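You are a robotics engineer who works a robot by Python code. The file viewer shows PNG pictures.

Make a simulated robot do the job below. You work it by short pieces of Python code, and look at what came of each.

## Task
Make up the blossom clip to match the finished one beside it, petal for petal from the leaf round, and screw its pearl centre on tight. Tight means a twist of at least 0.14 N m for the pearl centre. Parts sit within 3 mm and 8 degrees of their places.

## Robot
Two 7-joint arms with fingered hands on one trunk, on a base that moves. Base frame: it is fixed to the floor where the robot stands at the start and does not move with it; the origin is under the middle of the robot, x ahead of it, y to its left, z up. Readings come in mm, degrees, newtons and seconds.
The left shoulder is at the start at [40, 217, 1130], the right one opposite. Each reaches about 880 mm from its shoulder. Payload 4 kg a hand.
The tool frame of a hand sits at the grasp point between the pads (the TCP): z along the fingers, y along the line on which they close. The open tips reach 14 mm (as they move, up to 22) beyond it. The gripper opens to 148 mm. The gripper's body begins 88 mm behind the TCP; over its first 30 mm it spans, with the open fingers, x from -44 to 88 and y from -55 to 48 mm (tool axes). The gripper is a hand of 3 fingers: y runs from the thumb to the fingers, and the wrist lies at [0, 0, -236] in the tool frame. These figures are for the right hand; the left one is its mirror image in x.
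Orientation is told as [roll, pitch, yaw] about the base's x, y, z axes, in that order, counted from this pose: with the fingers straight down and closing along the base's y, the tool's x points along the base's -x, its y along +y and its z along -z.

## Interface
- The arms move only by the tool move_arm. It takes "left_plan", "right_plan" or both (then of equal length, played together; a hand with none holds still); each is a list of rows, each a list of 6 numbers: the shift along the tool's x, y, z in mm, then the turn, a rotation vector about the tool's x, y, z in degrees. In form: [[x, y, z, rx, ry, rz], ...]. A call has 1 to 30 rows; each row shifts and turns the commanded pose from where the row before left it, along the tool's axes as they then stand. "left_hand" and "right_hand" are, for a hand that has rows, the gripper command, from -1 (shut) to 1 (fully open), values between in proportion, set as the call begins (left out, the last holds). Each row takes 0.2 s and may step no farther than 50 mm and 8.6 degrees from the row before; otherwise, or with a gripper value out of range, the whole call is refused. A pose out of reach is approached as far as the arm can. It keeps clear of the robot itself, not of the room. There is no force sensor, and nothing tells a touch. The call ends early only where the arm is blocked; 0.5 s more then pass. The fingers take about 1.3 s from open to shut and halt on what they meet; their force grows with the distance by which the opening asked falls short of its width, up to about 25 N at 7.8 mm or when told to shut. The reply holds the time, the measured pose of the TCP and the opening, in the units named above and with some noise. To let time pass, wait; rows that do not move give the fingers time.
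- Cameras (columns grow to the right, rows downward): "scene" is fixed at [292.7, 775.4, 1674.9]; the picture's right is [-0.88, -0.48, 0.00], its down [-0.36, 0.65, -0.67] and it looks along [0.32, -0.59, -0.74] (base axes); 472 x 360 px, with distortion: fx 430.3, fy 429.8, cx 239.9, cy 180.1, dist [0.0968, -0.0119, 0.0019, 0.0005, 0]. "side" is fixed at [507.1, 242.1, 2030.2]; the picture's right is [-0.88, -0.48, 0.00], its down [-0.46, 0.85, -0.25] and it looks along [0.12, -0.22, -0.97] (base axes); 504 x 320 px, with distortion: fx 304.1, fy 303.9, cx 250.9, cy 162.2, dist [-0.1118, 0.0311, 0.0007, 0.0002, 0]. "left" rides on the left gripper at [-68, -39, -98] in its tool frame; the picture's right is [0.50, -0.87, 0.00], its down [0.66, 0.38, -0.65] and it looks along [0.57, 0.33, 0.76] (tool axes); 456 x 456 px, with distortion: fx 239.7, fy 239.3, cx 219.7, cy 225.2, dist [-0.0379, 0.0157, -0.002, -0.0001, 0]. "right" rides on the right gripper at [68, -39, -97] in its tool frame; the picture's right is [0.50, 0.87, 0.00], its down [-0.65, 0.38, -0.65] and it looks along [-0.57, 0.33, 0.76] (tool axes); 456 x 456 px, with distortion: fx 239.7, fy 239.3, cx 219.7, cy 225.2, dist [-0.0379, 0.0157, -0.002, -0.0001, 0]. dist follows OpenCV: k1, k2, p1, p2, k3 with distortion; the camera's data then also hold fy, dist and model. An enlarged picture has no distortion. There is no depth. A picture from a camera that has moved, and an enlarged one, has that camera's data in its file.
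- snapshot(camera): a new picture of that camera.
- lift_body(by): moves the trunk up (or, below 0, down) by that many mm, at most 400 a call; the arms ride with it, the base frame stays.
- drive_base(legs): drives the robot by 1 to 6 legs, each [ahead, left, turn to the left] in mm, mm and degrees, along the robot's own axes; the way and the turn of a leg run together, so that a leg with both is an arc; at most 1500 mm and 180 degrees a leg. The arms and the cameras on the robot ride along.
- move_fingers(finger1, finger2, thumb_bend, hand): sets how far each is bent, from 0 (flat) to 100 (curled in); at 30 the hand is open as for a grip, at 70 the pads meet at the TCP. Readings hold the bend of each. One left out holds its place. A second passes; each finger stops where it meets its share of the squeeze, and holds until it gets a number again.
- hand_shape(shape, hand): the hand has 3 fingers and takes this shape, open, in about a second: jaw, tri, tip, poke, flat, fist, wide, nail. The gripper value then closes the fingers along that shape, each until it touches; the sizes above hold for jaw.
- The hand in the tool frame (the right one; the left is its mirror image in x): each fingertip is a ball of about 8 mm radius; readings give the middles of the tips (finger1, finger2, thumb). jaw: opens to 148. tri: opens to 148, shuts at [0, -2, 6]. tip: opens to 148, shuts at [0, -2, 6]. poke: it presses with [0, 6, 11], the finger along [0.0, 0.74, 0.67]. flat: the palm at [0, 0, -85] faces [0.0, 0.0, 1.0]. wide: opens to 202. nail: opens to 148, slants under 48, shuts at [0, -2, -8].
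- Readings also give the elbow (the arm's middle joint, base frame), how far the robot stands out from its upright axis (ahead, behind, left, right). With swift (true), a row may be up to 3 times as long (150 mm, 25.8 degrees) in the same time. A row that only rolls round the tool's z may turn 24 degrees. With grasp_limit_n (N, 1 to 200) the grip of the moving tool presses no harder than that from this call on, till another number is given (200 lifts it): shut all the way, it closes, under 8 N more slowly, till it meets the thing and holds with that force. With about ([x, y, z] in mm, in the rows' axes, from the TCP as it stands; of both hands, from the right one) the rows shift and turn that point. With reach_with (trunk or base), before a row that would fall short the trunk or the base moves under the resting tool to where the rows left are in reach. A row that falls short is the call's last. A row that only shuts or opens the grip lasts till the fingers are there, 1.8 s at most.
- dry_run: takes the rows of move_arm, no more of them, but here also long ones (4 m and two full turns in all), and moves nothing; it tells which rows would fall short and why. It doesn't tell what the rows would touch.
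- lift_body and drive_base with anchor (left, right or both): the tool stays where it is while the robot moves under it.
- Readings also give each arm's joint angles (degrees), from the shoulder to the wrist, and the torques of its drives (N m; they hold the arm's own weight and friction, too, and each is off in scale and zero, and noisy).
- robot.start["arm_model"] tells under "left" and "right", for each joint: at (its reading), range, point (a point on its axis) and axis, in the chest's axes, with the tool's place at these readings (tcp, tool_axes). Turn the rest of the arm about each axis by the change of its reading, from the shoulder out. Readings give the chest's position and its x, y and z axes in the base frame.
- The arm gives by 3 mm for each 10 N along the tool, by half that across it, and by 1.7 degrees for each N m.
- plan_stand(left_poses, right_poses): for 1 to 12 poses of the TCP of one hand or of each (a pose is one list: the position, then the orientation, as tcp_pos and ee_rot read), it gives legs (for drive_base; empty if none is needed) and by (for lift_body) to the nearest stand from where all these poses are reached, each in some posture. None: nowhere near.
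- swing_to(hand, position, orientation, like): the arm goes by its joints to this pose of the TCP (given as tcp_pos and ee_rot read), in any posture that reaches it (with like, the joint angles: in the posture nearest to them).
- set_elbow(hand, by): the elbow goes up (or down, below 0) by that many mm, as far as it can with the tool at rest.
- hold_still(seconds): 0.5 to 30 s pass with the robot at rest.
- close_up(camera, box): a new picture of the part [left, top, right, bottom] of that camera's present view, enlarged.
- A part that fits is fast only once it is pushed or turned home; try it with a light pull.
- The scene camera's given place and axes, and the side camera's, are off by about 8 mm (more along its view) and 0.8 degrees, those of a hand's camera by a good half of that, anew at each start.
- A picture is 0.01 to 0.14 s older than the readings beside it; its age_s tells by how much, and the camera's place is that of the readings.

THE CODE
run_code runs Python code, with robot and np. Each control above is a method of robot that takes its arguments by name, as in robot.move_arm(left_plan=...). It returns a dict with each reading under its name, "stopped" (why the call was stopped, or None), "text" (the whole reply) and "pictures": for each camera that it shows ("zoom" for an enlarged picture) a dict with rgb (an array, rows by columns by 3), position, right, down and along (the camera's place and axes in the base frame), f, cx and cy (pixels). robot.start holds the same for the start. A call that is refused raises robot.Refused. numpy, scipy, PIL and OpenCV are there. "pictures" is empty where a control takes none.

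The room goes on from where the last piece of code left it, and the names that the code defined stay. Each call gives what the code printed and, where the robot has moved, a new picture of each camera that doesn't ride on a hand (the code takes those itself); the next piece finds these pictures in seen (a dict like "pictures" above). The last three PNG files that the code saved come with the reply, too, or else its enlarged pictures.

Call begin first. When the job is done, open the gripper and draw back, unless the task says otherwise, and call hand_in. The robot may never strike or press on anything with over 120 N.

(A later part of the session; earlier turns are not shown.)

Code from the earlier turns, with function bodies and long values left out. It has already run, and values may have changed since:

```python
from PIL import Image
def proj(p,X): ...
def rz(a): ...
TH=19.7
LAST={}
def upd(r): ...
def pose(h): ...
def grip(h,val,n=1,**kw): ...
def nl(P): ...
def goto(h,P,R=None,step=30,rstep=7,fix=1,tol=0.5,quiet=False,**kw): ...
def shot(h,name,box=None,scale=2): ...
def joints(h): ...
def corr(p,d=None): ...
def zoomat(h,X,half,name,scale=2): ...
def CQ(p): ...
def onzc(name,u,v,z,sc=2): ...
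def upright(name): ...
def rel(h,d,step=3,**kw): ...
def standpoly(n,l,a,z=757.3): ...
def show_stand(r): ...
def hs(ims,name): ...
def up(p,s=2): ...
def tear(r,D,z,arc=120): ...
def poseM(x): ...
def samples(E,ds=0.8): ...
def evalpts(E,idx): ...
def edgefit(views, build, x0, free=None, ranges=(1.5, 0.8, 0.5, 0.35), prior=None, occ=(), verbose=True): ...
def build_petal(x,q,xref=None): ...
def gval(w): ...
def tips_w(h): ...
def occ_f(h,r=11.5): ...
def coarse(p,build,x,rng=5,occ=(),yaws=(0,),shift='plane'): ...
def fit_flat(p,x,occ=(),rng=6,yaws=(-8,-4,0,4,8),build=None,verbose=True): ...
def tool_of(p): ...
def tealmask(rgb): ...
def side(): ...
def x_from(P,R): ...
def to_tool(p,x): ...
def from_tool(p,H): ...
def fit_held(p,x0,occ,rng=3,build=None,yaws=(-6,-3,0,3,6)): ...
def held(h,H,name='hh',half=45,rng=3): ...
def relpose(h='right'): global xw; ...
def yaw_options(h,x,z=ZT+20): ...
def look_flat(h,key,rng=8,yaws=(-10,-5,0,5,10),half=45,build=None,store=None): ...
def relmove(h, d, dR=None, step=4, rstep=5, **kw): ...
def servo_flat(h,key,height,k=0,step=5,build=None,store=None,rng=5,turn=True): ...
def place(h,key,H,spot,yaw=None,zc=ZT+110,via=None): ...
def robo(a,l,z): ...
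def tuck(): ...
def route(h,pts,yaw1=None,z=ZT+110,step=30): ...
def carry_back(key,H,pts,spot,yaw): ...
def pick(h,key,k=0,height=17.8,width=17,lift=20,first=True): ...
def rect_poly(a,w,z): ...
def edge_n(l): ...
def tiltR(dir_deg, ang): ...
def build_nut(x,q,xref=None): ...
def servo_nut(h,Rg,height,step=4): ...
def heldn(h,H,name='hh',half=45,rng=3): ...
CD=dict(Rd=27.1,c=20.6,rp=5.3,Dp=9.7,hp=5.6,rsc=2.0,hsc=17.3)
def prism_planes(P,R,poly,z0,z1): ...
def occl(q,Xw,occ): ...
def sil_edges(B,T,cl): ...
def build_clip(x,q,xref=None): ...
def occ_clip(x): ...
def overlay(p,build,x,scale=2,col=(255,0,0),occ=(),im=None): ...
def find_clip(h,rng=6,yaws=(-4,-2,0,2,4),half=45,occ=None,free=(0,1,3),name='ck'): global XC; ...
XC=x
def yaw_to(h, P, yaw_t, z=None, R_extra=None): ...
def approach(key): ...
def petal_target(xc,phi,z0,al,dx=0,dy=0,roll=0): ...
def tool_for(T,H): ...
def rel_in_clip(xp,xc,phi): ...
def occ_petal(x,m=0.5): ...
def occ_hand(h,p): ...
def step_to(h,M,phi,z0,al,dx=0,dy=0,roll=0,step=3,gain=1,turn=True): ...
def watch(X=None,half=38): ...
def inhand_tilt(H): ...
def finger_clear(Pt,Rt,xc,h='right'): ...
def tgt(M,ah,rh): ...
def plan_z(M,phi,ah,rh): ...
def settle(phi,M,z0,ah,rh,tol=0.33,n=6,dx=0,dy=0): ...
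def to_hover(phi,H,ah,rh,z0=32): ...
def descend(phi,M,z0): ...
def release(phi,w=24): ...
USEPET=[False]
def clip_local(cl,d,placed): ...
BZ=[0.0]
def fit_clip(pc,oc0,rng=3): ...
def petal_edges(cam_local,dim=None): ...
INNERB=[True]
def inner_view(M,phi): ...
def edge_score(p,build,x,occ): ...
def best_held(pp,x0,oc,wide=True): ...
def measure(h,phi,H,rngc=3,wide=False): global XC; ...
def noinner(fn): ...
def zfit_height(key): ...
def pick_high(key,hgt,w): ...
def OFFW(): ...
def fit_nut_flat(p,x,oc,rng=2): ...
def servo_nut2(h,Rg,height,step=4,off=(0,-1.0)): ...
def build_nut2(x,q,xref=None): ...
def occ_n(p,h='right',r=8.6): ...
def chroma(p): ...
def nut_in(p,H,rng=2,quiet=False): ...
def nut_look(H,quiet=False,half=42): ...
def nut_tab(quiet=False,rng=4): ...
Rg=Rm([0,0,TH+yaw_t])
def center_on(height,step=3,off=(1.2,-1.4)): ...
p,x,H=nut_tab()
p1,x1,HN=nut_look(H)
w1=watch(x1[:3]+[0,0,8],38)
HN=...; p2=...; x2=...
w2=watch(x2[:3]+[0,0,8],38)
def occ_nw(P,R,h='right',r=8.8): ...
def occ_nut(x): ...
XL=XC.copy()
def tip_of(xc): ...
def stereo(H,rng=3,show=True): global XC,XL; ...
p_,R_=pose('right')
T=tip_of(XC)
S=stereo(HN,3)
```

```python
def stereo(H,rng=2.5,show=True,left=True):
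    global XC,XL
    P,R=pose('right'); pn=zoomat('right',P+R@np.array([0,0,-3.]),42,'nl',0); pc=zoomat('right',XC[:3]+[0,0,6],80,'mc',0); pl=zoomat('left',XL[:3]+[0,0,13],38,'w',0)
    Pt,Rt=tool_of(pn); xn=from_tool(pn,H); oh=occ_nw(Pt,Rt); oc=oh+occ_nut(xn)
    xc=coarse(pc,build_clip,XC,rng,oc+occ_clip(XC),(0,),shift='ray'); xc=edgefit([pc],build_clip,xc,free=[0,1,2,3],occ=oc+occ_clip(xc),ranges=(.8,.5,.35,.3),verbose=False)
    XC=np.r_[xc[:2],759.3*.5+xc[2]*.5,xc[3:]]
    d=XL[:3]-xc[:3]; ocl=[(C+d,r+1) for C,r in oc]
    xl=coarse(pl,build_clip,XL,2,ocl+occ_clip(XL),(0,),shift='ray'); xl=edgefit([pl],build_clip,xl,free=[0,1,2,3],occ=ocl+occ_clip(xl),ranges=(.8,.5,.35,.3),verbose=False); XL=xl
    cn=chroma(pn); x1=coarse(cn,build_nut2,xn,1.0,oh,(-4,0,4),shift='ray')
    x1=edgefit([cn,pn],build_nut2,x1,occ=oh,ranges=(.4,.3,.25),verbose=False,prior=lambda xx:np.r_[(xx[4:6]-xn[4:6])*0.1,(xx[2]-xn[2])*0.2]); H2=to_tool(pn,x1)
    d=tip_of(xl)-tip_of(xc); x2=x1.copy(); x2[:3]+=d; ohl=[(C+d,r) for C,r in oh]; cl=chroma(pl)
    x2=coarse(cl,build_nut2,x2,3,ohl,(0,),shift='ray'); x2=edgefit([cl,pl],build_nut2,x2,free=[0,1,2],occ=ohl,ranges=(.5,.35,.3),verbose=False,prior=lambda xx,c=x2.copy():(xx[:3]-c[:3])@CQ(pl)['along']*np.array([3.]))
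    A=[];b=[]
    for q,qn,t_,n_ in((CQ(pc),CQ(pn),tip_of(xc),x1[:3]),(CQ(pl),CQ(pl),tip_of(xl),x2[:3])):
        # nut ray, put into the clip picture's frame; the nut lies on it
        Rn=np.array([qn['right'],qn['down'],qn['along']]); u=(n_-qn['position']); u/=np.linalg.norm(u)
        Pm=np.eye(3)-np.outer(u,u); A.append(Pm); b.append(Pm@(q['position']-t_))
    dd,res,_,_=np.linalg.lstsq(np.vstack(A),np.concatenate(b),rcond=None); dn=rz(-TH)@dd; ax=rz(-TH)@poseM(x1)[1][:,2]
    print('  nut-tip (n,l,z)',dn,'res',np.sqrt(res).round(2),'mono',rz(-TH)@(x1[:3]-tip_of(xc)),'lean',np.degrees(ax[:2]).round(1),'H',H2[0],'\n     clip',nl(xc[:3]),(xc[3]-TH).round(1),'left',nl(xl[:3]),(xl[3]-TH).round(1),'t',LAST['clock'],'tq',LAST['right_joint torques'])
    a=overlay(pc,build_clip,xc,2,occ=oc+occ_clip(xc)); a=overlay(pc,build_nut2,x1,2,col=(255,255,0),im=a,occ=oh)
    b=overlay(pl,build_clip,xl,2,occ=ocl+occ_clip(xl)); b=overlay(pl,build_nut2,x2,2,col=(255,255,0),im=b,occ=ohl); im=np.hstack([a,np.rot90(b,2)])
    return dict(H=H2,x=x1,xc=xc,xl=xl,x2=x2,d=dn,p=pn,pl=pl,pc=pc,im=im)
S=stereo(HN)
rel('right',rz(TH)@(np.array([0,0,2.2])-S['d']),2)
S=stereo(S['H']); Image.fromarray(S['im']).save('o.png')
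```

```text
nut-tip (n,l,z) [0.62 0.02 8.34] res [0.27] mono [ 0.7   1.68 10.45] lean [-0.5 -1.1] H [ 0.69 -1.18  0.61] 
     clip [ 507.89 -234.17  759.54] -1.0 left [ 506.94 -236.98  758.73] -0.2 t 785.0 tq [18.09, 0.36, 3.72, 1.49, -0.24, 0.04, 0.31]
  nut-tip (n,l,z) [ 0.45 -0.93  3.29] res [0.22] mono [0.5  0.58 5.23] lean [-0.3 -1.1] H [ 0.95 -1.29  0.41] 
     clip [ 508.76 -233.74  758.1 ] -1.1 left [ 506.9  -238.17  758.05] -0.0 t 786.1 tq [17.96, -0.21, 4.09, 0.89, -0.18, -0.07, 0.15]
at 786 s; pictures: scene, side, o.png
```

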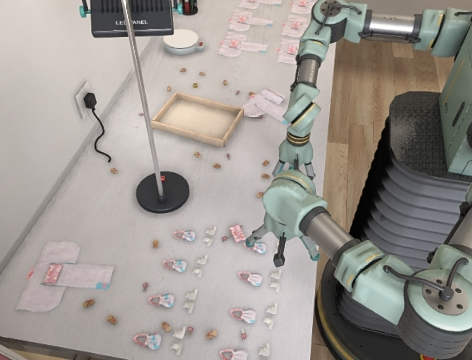

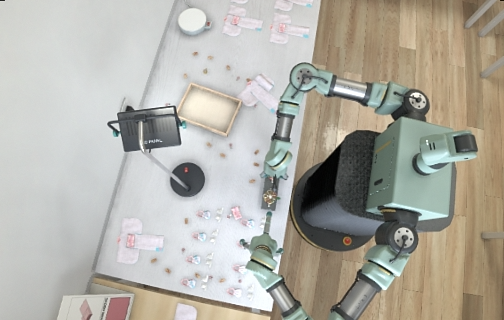

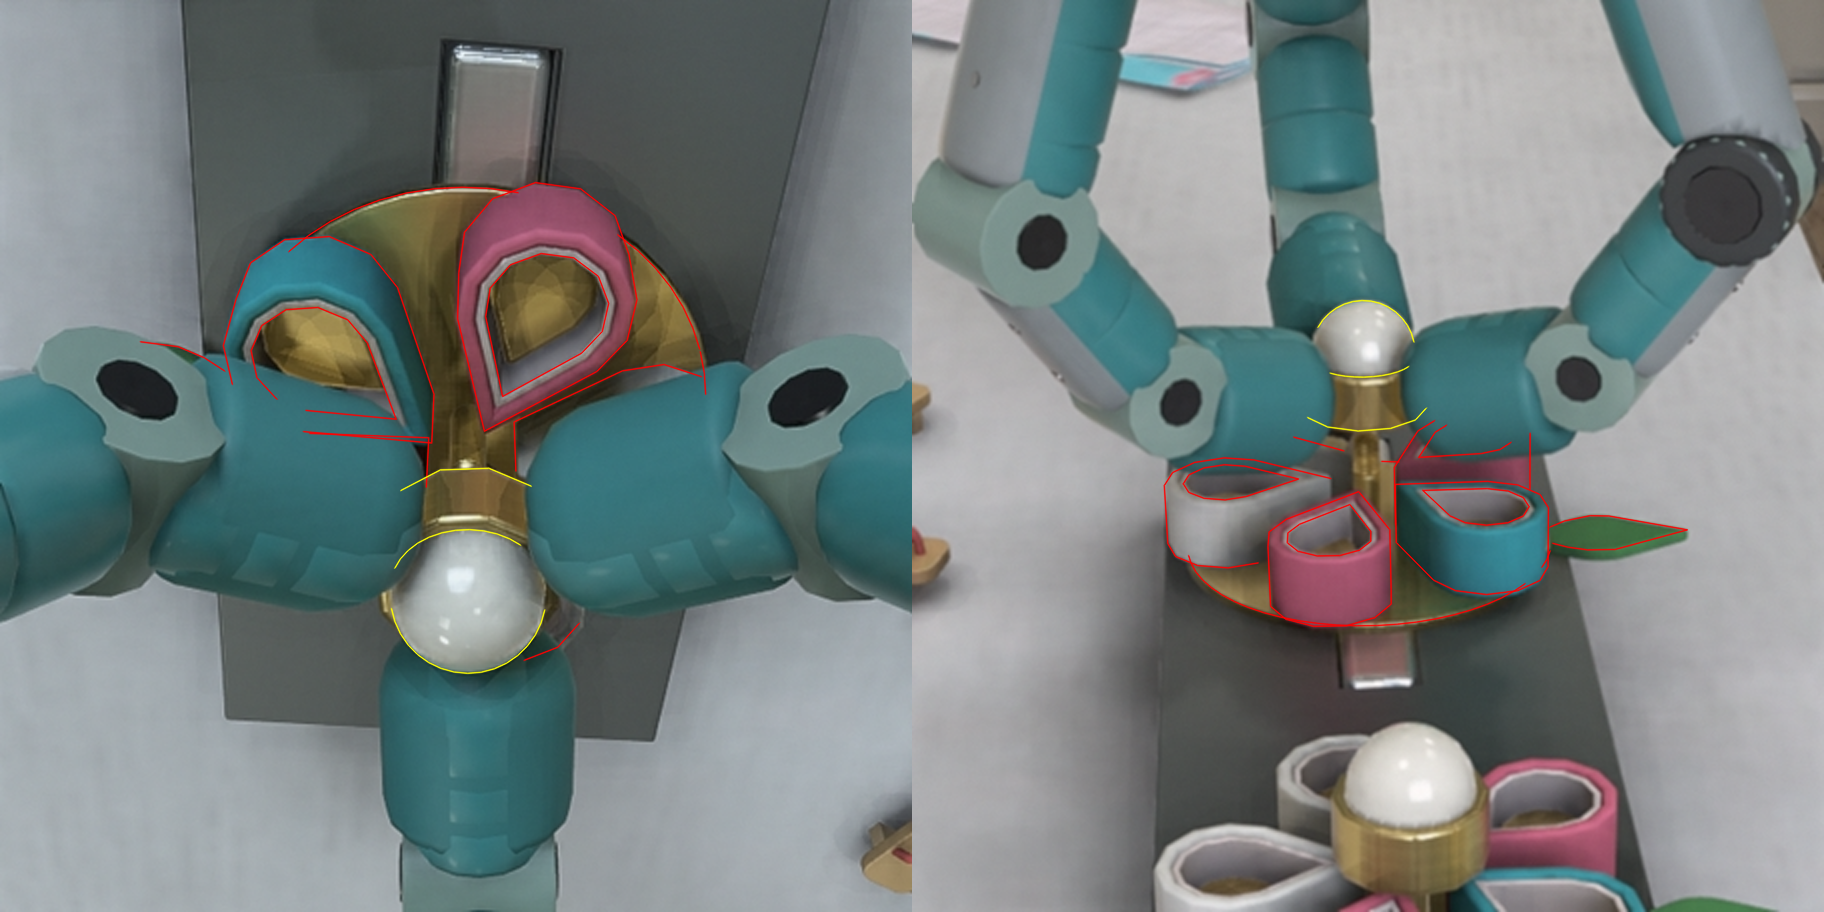

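```python
rel('right',rz(TH)@np.array([-.45,.6,-1.8]),1); S=stereo(S['H'])
for i in range(3):
    c=-np.clip(S['d'][:2]+[0,.25],-.6,.6)*0.7 if i==0 else [0,0]
    rel('right',rz(TH)@np.r_[c,-1.0],1); S=stereo(S['H'])
Image.fromarray(S['im']).save('o.png')
```

```text
nut-tip (n,l,z) [-0.35 -0.44  0.98] res [0.28] mono [-0.3   1.74  3.76] lean [-0.2 -1.2] H [ 1.   -1.33  0.37] 
     clip [ 507.62 -234.09  756.96] -1.2 left [ 506.8  -238.36  757.89] -0.1 t 786.8 tq [18.5, -0.48, 4.32, 1.0, -0.16, 0.0, 0.23]
  nut-tip (n,l,z) [ 0.7  -0.59 -0.5 ] res [0.24] mono [0.73 1.47 2.13] lean [-0.1 -1.2] H [ 0.95 -1.31  0.41] 
     clip [ 508.37 -234.25  758.44] -1.1 left [ 506.86 -239.44  757.3 ] 0.1 t 787.5 tq [18.14, -0.06, 3.68, 0.9, -0.03, -0.03, 0.17]
  nut-tip (n,l,z) [ 0.88 -0.3  -0.5 ] res [0.23] mono [0.9  1.61 1.94] lean [ 0.1 -1.1] H [ 0.94 -1.33  0.41] 
     clip [ 508.25 -234.2   758.53] -1.1 left [ 506.83 -239.2   757.42] -0.0 t 787.7 tq [18.12, -0.6, 4.1, 1.15, -0.13, -0.04, 0.22]
  nut-tip (n,l,z) [ 0.18 -0.11 -1.76] res [0.2] mono [0.2  1.61 0.43] lean [-0.2 -1.6] H [ 1.   -1.39  0.31] 
     clip [ 507.21 -235.06  757.69] -1.2 left [ 506.75 -239.34  757.33] -0.1 t 788.2 tq [17.94, 0.72, 4.17, 1.67, -0.25, -0.07, 0.22]
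at 788 s; pictures: scene, side, o.png
```

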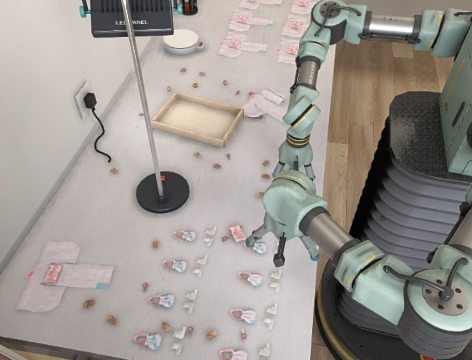

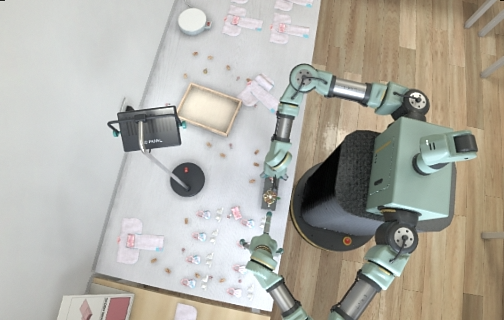

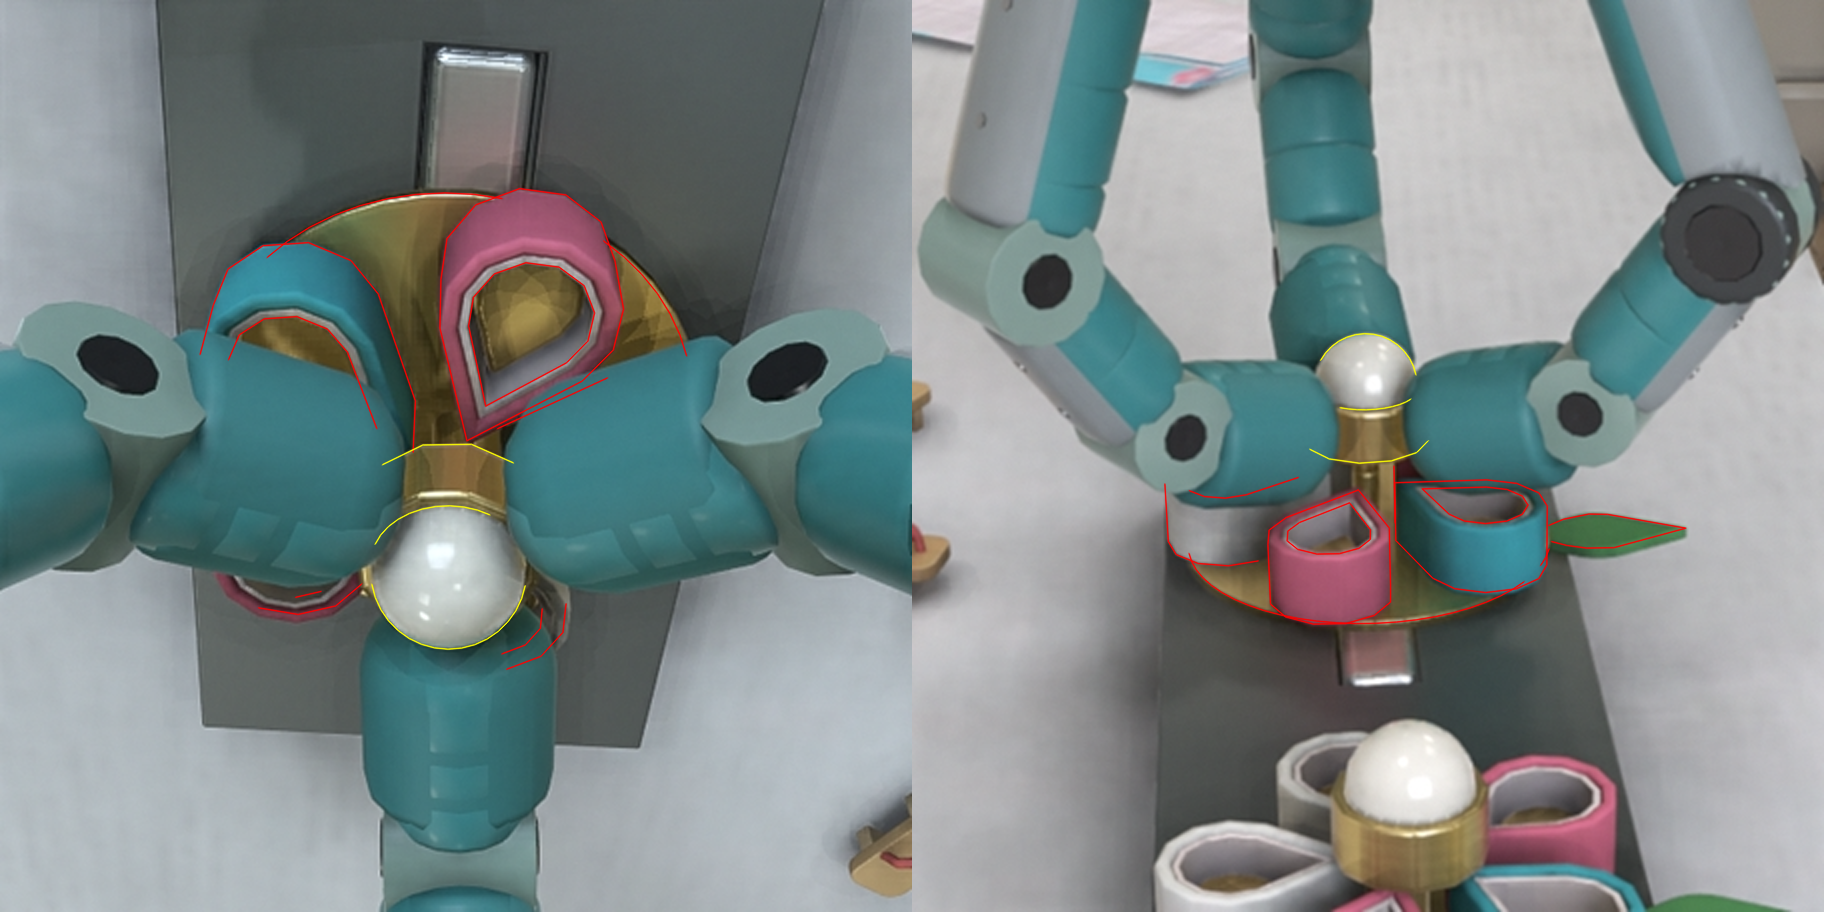

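```python
for i in range(2):
    rel('right',[0,0,-0.9],1); S=stereo(S['H'])
Image.fromarray(S['im']).save('o.png'); print(LAST["right joints allow a turn about the tool's z of"],joints('right'))
```

```text
nut-tip (n,l,z) [ 0.21 -0.46 -3.78] res [0.27] mono [ 0.2   2.31 -0.26] lean [-0.6 -1.7] H [ 1.04 -1.41  0.14] 
     clip [ 508.37 -234.48  757.77] -1.1 left [ 506.76 -237.82  758.18] -0.6 t 788.8 tq [17.97, -0.22, 3.94, 1.44, -0.2, -0.11, 0.19]
  nut-tip (n,l,z) [ 0.3  -0.21 -3.76] res [0.21] mono [ 0.28  2.17 -0.74] lean [-0.7 -1.8] H [ 1.04 -1.38  0.13] 
     clip [ 508.34 -234.36  758.05] -1.1 left [ 506.8  -237.87  758.09] -0.4 t 789.1 tq [18.45, -0.89, 4.03, 1.25, -0.12, -0.04, 0.16]
[290.0, -80.0] [  91.4    6.8 -114.2   98.2 -114.7   78.   -89.2]
at 789 s; pictures: scene, side, o.png
```

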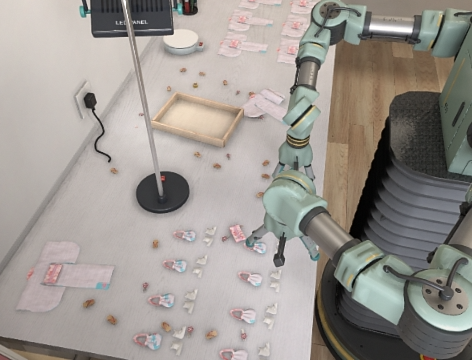

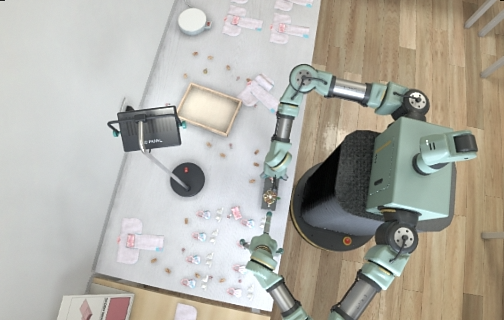

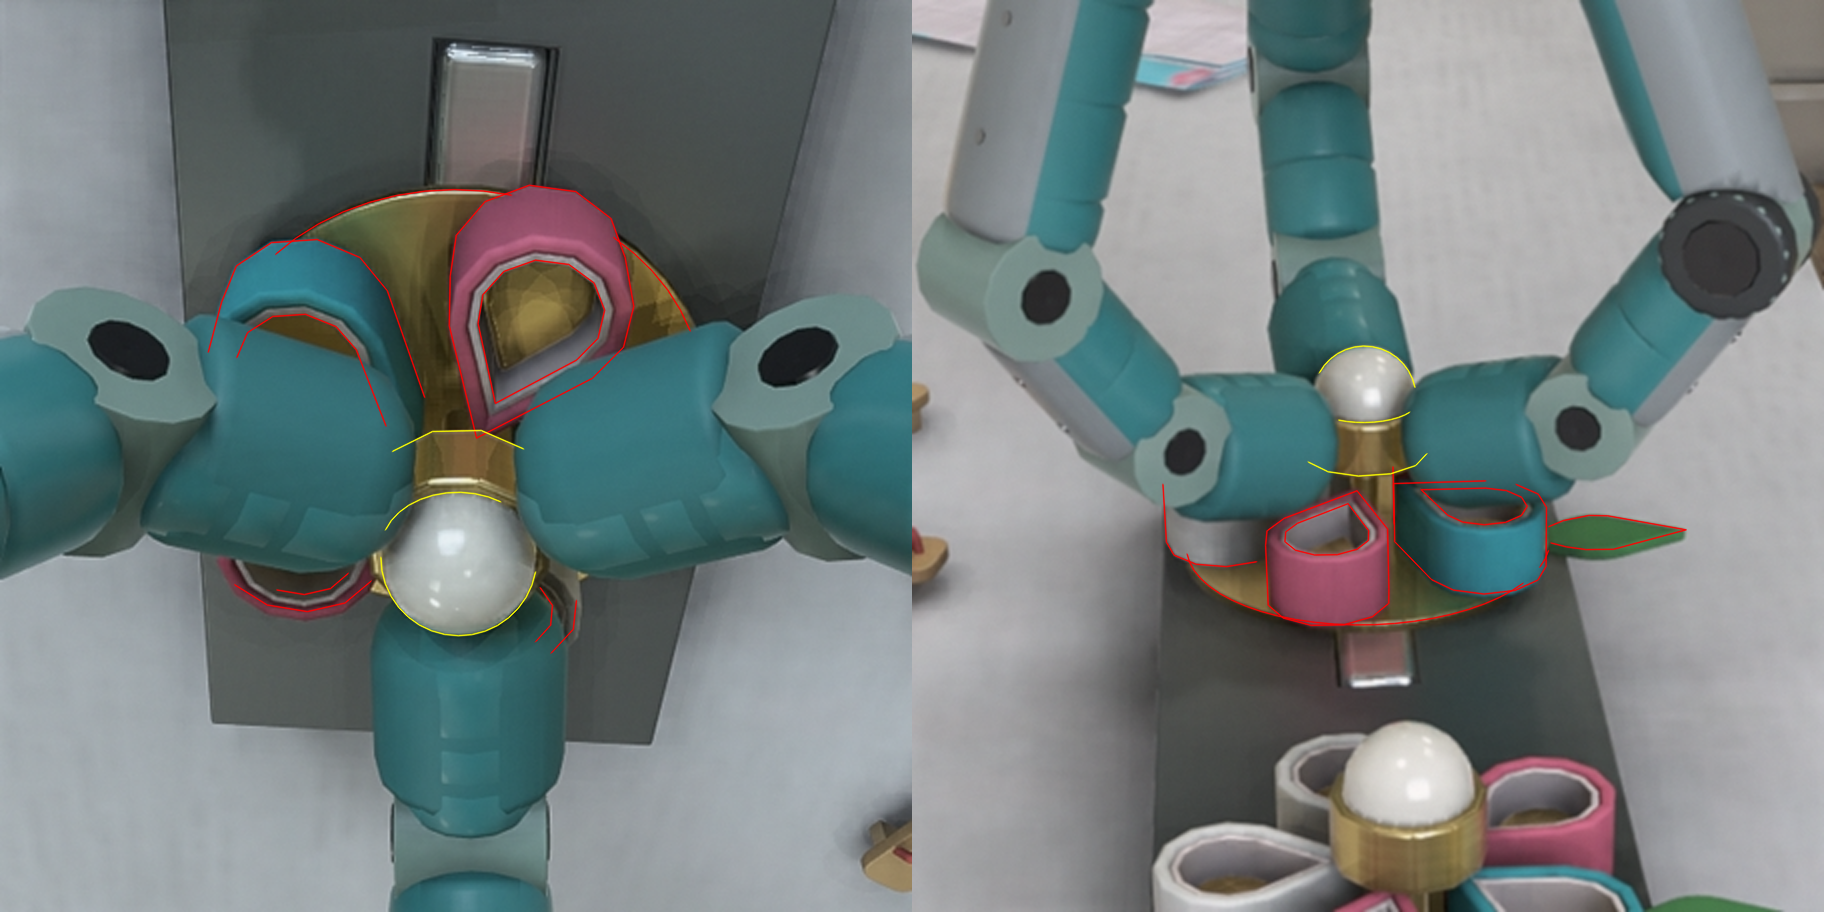

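```python
def lrow(S):
    q=CQ(S['pl']); C=poseM(S['x2']); c=C[0]+C[1]@[0,0,8.7]; v=c-q['position']; D=224.
    return np.round([D*(v@q['right'])/(v@q['along']),D*(v@q['down'])/(v@q['along'])],2)
print(lrow(S), np.linalg.norm(S['x2'][:3]-CQ(S['pl'])['position']))
rel('right',[0,0,-0.8],1); upd(robot.hold_still(seconds=0.5)); S=stereo(S['H']); print(lrow(S))
Image.fromarray(S['im']).save('o.png')
```

```text
[ 6.56 12.72] 419.4412566713936
  nut-tip (n,l,z) [ 0.38 -1.   -4.47] res [0.29] mono [0.33 2.57 0.04] lean [ 0.  -1.8] H [ 0.98 -1.46 -0.07] 
     clip [ 507.42 -234.77  756.81] -1.2 left [ 506.85 -240.09  756.88] -0.1 t 790.2 tq [18.17, 0.01, 3.92, 1.41, -0.07, -0.03, 0.15]
[ 6.7  12.46]
at 790 s; pictures: scene, side, o.png
```

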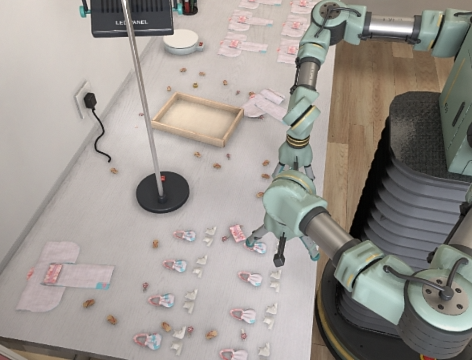

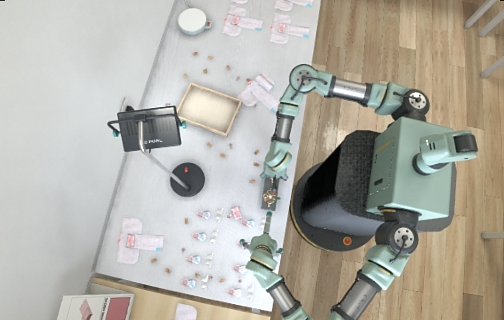

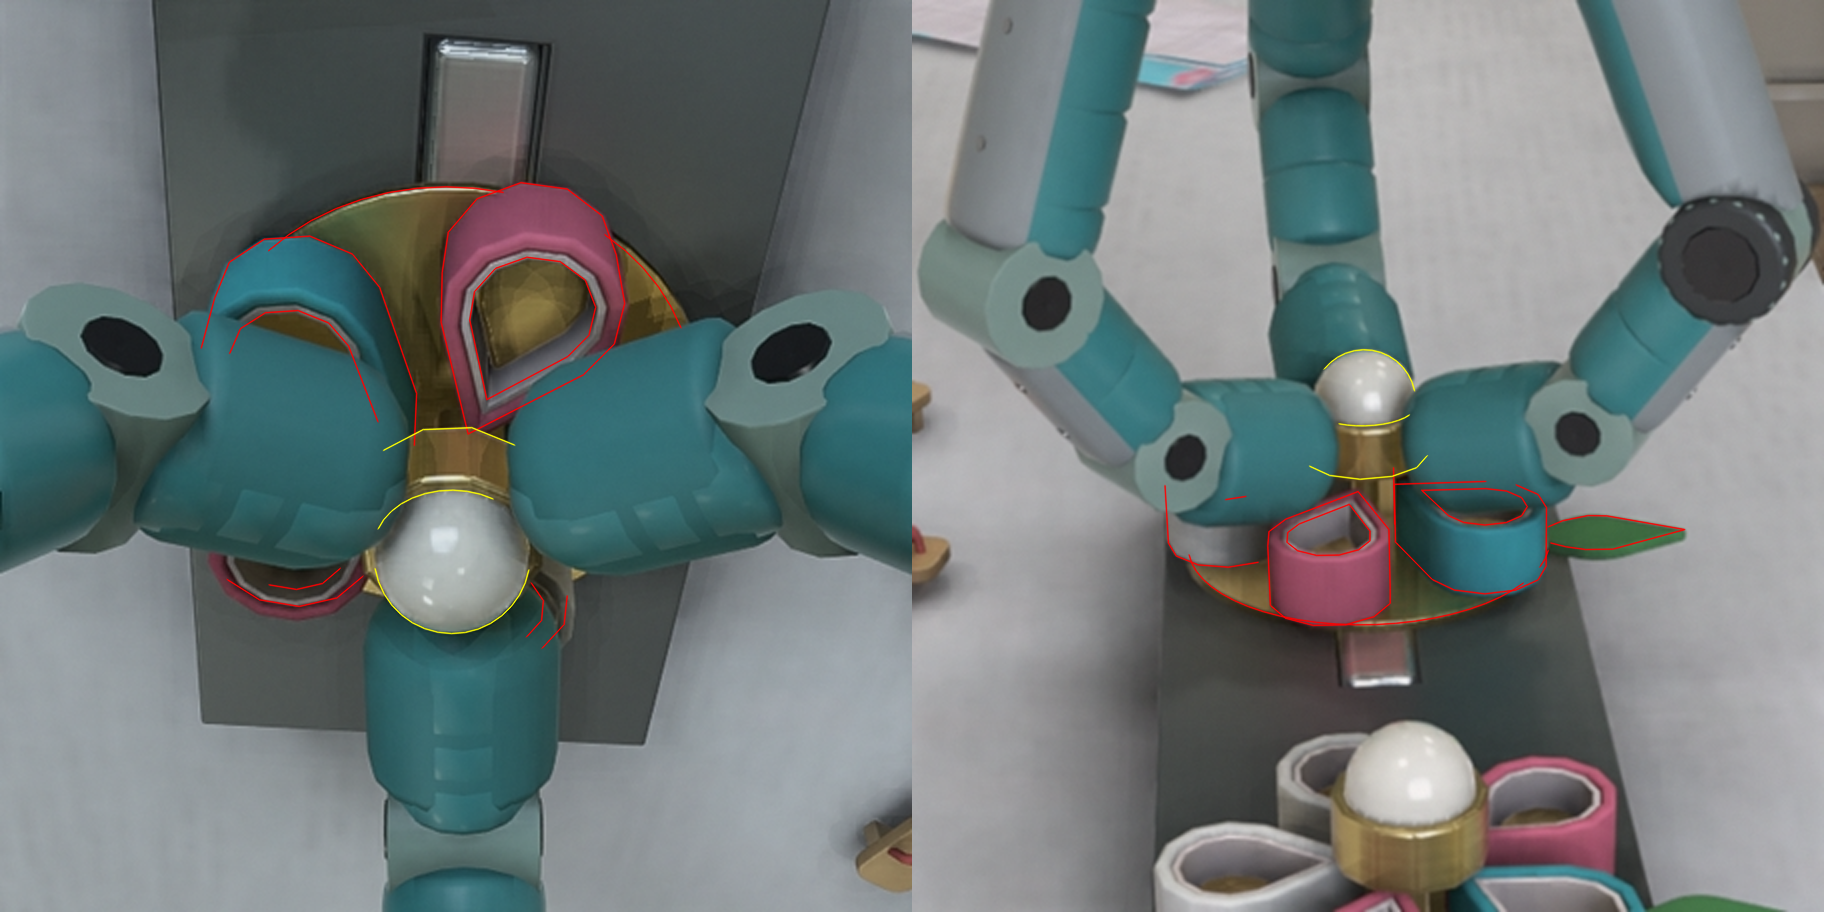

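```python
def roll(a,step=10,dz=0,about=(0.3,-0.8,0),**kw):
    n=int(np.ceil(abs(a)/step)); rows=[[0,0,dz/n,0,0,a/n]]*n
    r=upd(robot.move_arm(right_plan=rows,about=list(about),**kw))
    if r.get('stopped'): print('STOP',r['stopped'])
    print('  rolled',a,'j',joints('right'),'tq',LAST['right_joint torques'],'pos',nl(pose('right')[0]),'w',LAST['right_gripper_width']); return r
ims=[]
for i in range(2):
    roll(30); ims.append(watch(XL[:3]+[0,0,13]))
Image.fromarray(np.hstack(ims)).save('o.png')
```

```text
rolled 30 j [  89.1    7.6 -111.1   97.9 -117.8   82.1  -60.9] tq [17.26, -0.99, 4.74, 2.32, -0.2, -0.43, 0.27] pos [ 507.86 -234.84  772.3 ] w 15.3
  rolled 30 j [  86.6    8.7 -107.7   98.2 -121.6   86.2  -32.7] tq [17.19, -1.56, 5.09, 1.91, -0.23, -0.53, 0.27] pos [ 507.22 -233.97  773.7 ] w 14.8
at 793 s; pictures: scene, side, o.png
```

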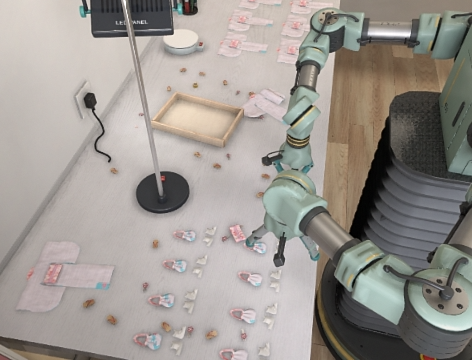

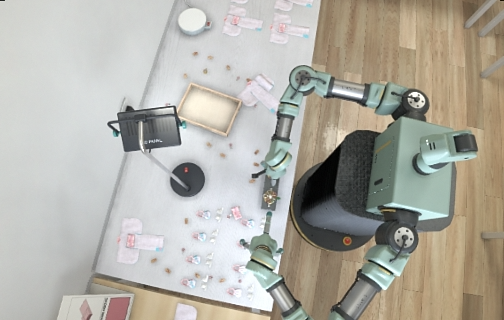

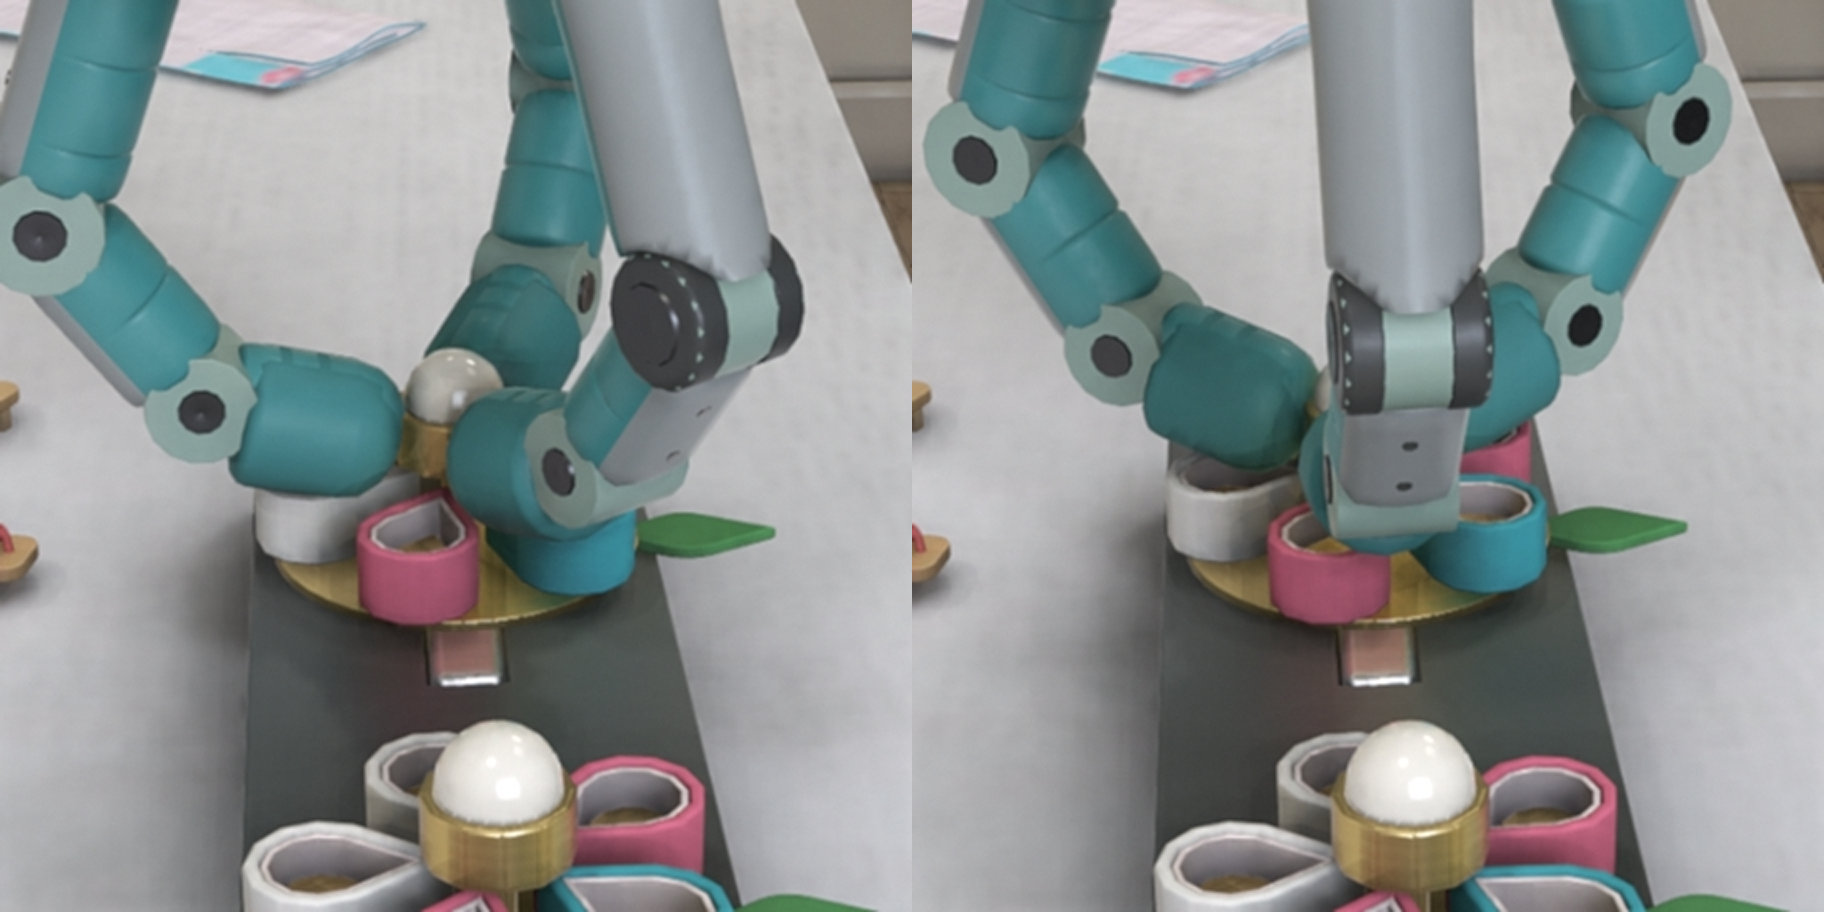

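```python
def nyaw(H): return np.degrees(np.arctan2(H[1][1,0],H[1][0,0])).round(1)
print('yaw in hand',nyaw(S['H'])); p,x,H=nut_look(S['H']); print('yaw in hand',nyaw(H))
roll(60); S=stereo(H); print(lrow(S),'yaw in hand',nyaw(S['H'])); Image.fromarray(S['im']).save('o.png')
```

```text
yaw in hand 162.4
  nut in tool [ 1.56 -0.18 -0.54] axis lean (tool x,y) [-2.3 -1.2] score 3.05 t 792.6
yaw in hand 155.4
  rolled 60 j [  80.8    9.9 -100.1   98.  -130.    95.9   22.4] tq [17.53, -1.99, 5.07, 2.62, -0.29, -0.61, 0.33] pos [ 505.53 -233.05  770.8 ] w 15.4
  nut-tip (n,l,z) [ 0.62 -0.42 -4.24] res [0.09] mono [ 1.19 -0.73 -3.34] lean [-0.4  2. ] H [ 2.57 -0.28 -0.73] 
     clip [ 507.65 -236.36  759.65] -1.1 left [ 507.7  -234.49  759.88] -0.1 t 794.4 tq [17.53, -1.99, 5.07, 2.62, -0.29, -0.61, 0.33]
[ 7.3  12.49] yaw in hand 154.8
at 794 s; pictures: scene, side, o.png
```

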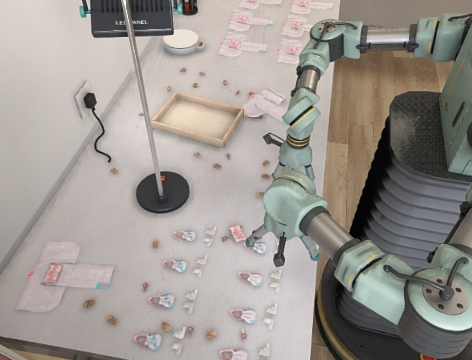

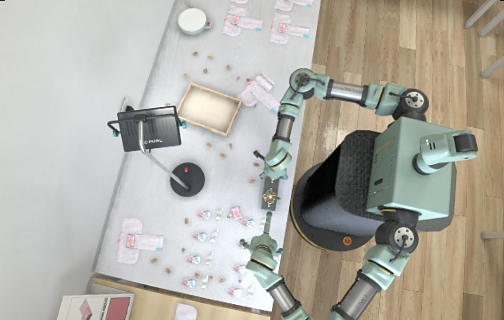

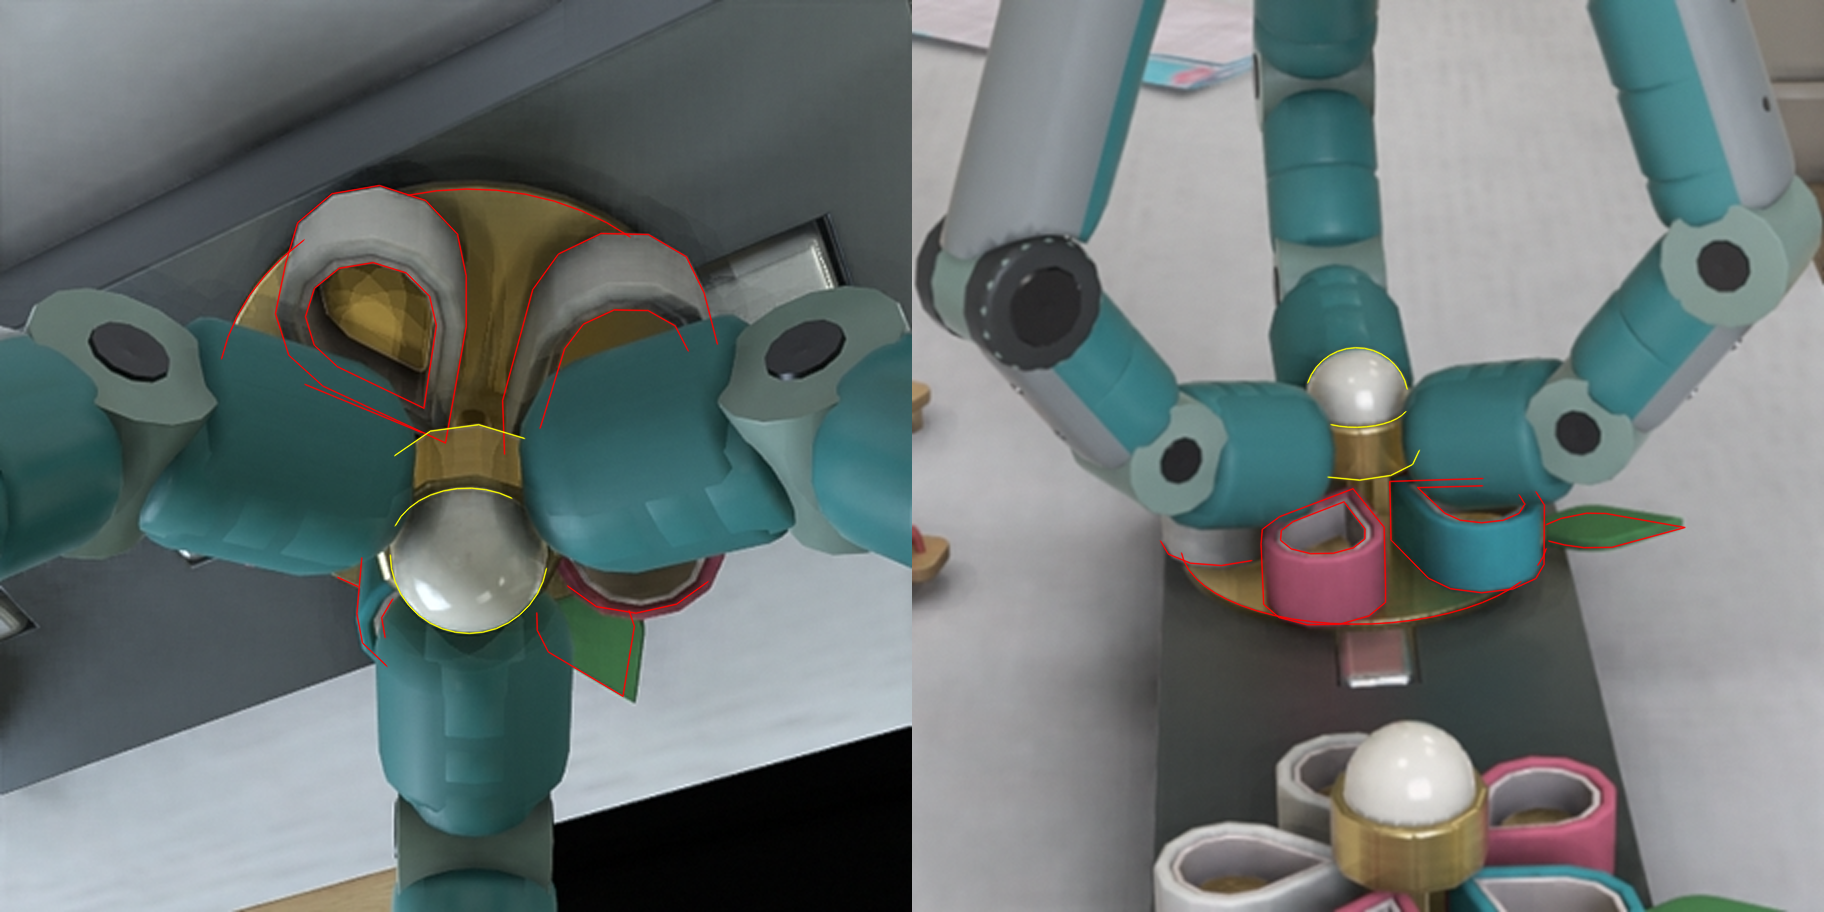

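```python
BOXL=None
def lzoom(half=38):
    global BOXL
    if BOXL is None:
        p=dict(robot.snapshot(camera='left')['pictures']['left']); p['hand']='left'; u,v=proj(corr(p),XL[:3]+[0,0,11]); BOXL=[round(u-half),round(v-half),round(u+half),round(v+half)]
    return shot('left','w',BOXL,0)
def lview(p,s=3): 
    a=np.rot90(up(p,s),2); return a[int(150*s):int(360*s),int(95*s):int(395*s)]
a=lzoom()
rel('right',rz(TH)@np.array([-.5,0,1.5]),.8); upd(robot.hold_still(seconds=0.5)); b=lzoom()
S=stereo(S['H']); print(lrow(S),'yaw in hand',nyaw(S['H']))
im=np.hstack([lview(a),lview(b)]).copy()
for y in range(0,im.shape[0],50): im[y,::4]=(255,255,0)
Image.fromarray(im).save('o.png')
```

```text
nut-tip (n,l,z) [ 0.59 -0.13 -3.67] res [0.16] mono [ 1.71 -0.6  -2.29] lean [-0.5  3.4] H [ 2.49 -0.55 -0.75] 
     clip [ 507.38 -235.5   760.61] -1.4 left [ 507.51 -235.85  760.26] 0.3 t 795.7 tq [18.3, -2.03, 4.77, 2.35, -0.2, -0.46, 0.21]
[ 7.18 13.17] yaw in hand 157.8
at 796 s; pictures: scene, side, o.png
```

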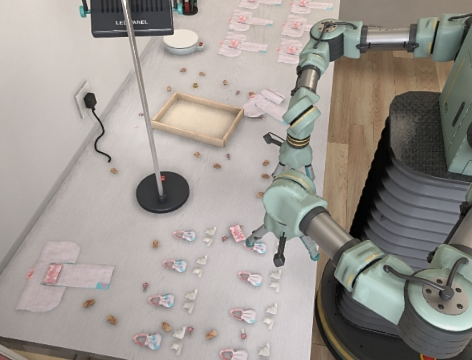

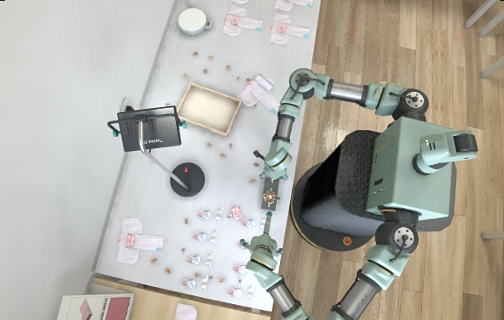

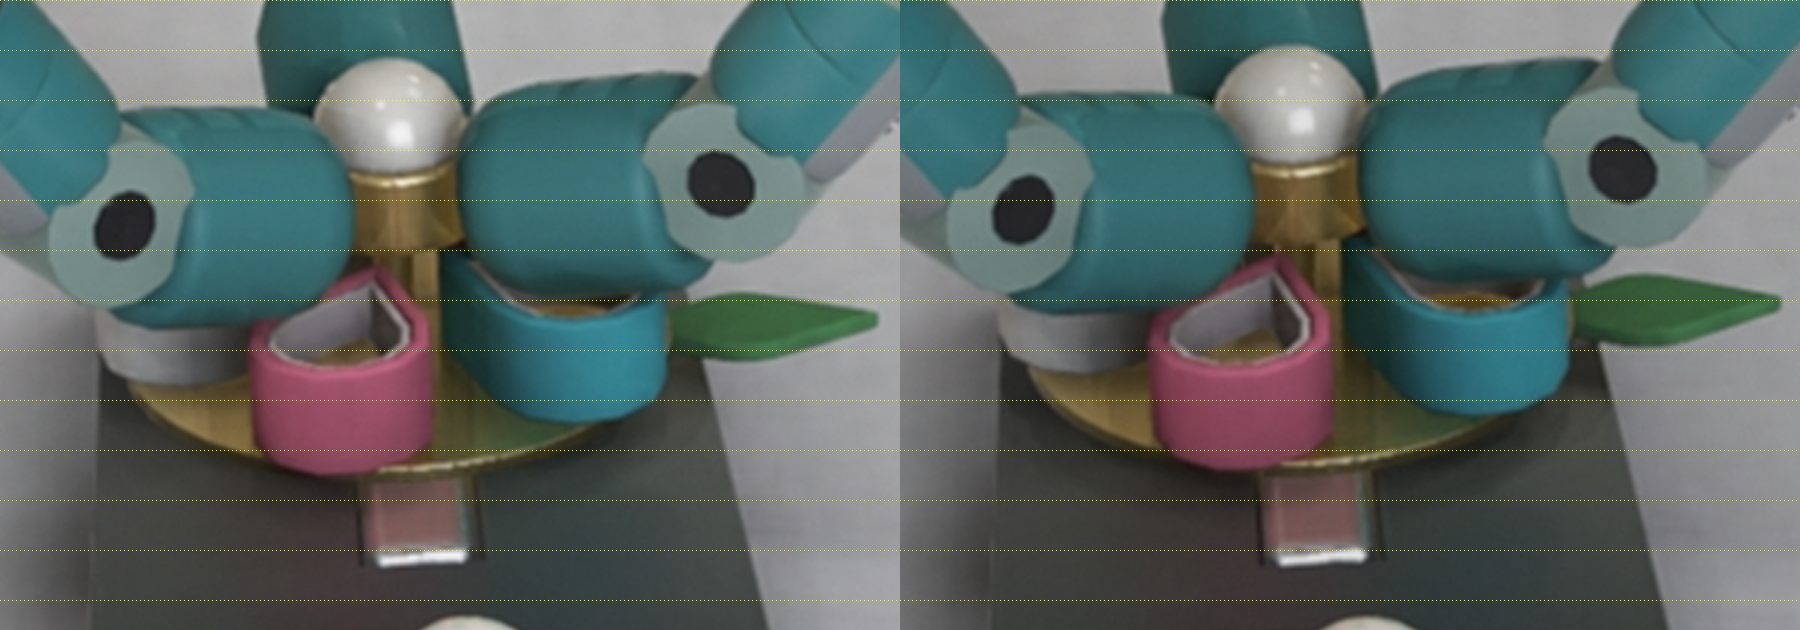

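```python
rel('right',[0,0,-1.3],.8); grip('right',gval(28),grasp_limit_n=200); rel('right',[0,0,5],2.5); upd(robot.hold_still(seconds=0.5))
def nut_on(show=True,rng=3):
    # free nut on the screw, right camera; the nut's axis is tied to the clip
    global XC,NY,NH
    pc=zoomat('right',XC[:3]+[0,0,6],80,'mc',0); pn=zoomat('right',XC[:3]+[0,0,NH+7],42,'nl',0)
    Pt,Rt=tool_of(pc); oh=occ_nw(Pt,Rt); xn=np.r_[XC[:3]+[0,0,NH],NY,0,0]; oc=oh+occ_nut(xn)
    xc=coarse(pc,build_clip,XC,rng,oc+occ_clip(XC),(0,),shift='ray'); xc=edgefit([pc],build_clip,xc,free=[0,1,2,3],occ=oc+occ_clip(xc),ranges=(.8,.5,.35,.3),verbose=False)
    XC=np.r_[xc[:2],759.3*.5+xc[2]*.5,xc[3:]]
    cn=chroma(pn); xn=np.r_[xc[:3]+[0,0,NH],NY,0,0]; x0=coarse(cn,build_nut2,xn,2.5,oh,(0,),shift='ray'); best=None
    for dy in(-10,0,10):
        x=x0.copy(); x[3]+=dy; x=edgefit([cn,pn],build_nut2,x,free=[0,1,2,3],occ=oh,ranges=(.45,.3,.25),verbose=False); s=edge_score(cn,build_nut2,x,oh)+edge_score(pn,build_nut2,x,oh)
        if best is None or s>best[0]: best=(s,x)
    x=best[1]; o=CQ(pn)['position']; u=x[:3]-o; t=(xc[:2]-o[:2])@u[:2]/(u[:2]@u[:2]); Q=o+u*t; NH=Q[2]-xc[2]; NY=x[3]
    H=to_tool(pn,x)
    print('  nut bottom over disc',NH.round(2),'side',np.linalg.norm(Q[:2]-xc[:2]).round(2),'yaw-clip',((x[3]-xc[3])%30).round(1),'in tool',H[0],'clip',nl(xc[:3]),(xc[3]-TH).round(1),'t',LAST['clock'])
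    im=overlay(pc,build_clip,xc,2,occ=oc+occ_clip(xc)); im=overlay(pc,build_nut2,x,2,col=(255,255,0),im=im,occ=oh)
    return dict(x=x,xc=xc,H=H,pn=pn,pc=pc,im=im)
NH=13.; NY=S['x'][3]
N=nut_on(); hs([N['im'],watch(XL[:3]+[0,0,13])],'o.png')
```

```text
nut bottom over disc 12.23 side 0.02 yaw-clip 28.6 in tool [4.06 0.83 4.78] clip [ 507.47 -237.38  759.57] -0.7 t 799.2
at 799 s; pictures: scene, side, o.png
```

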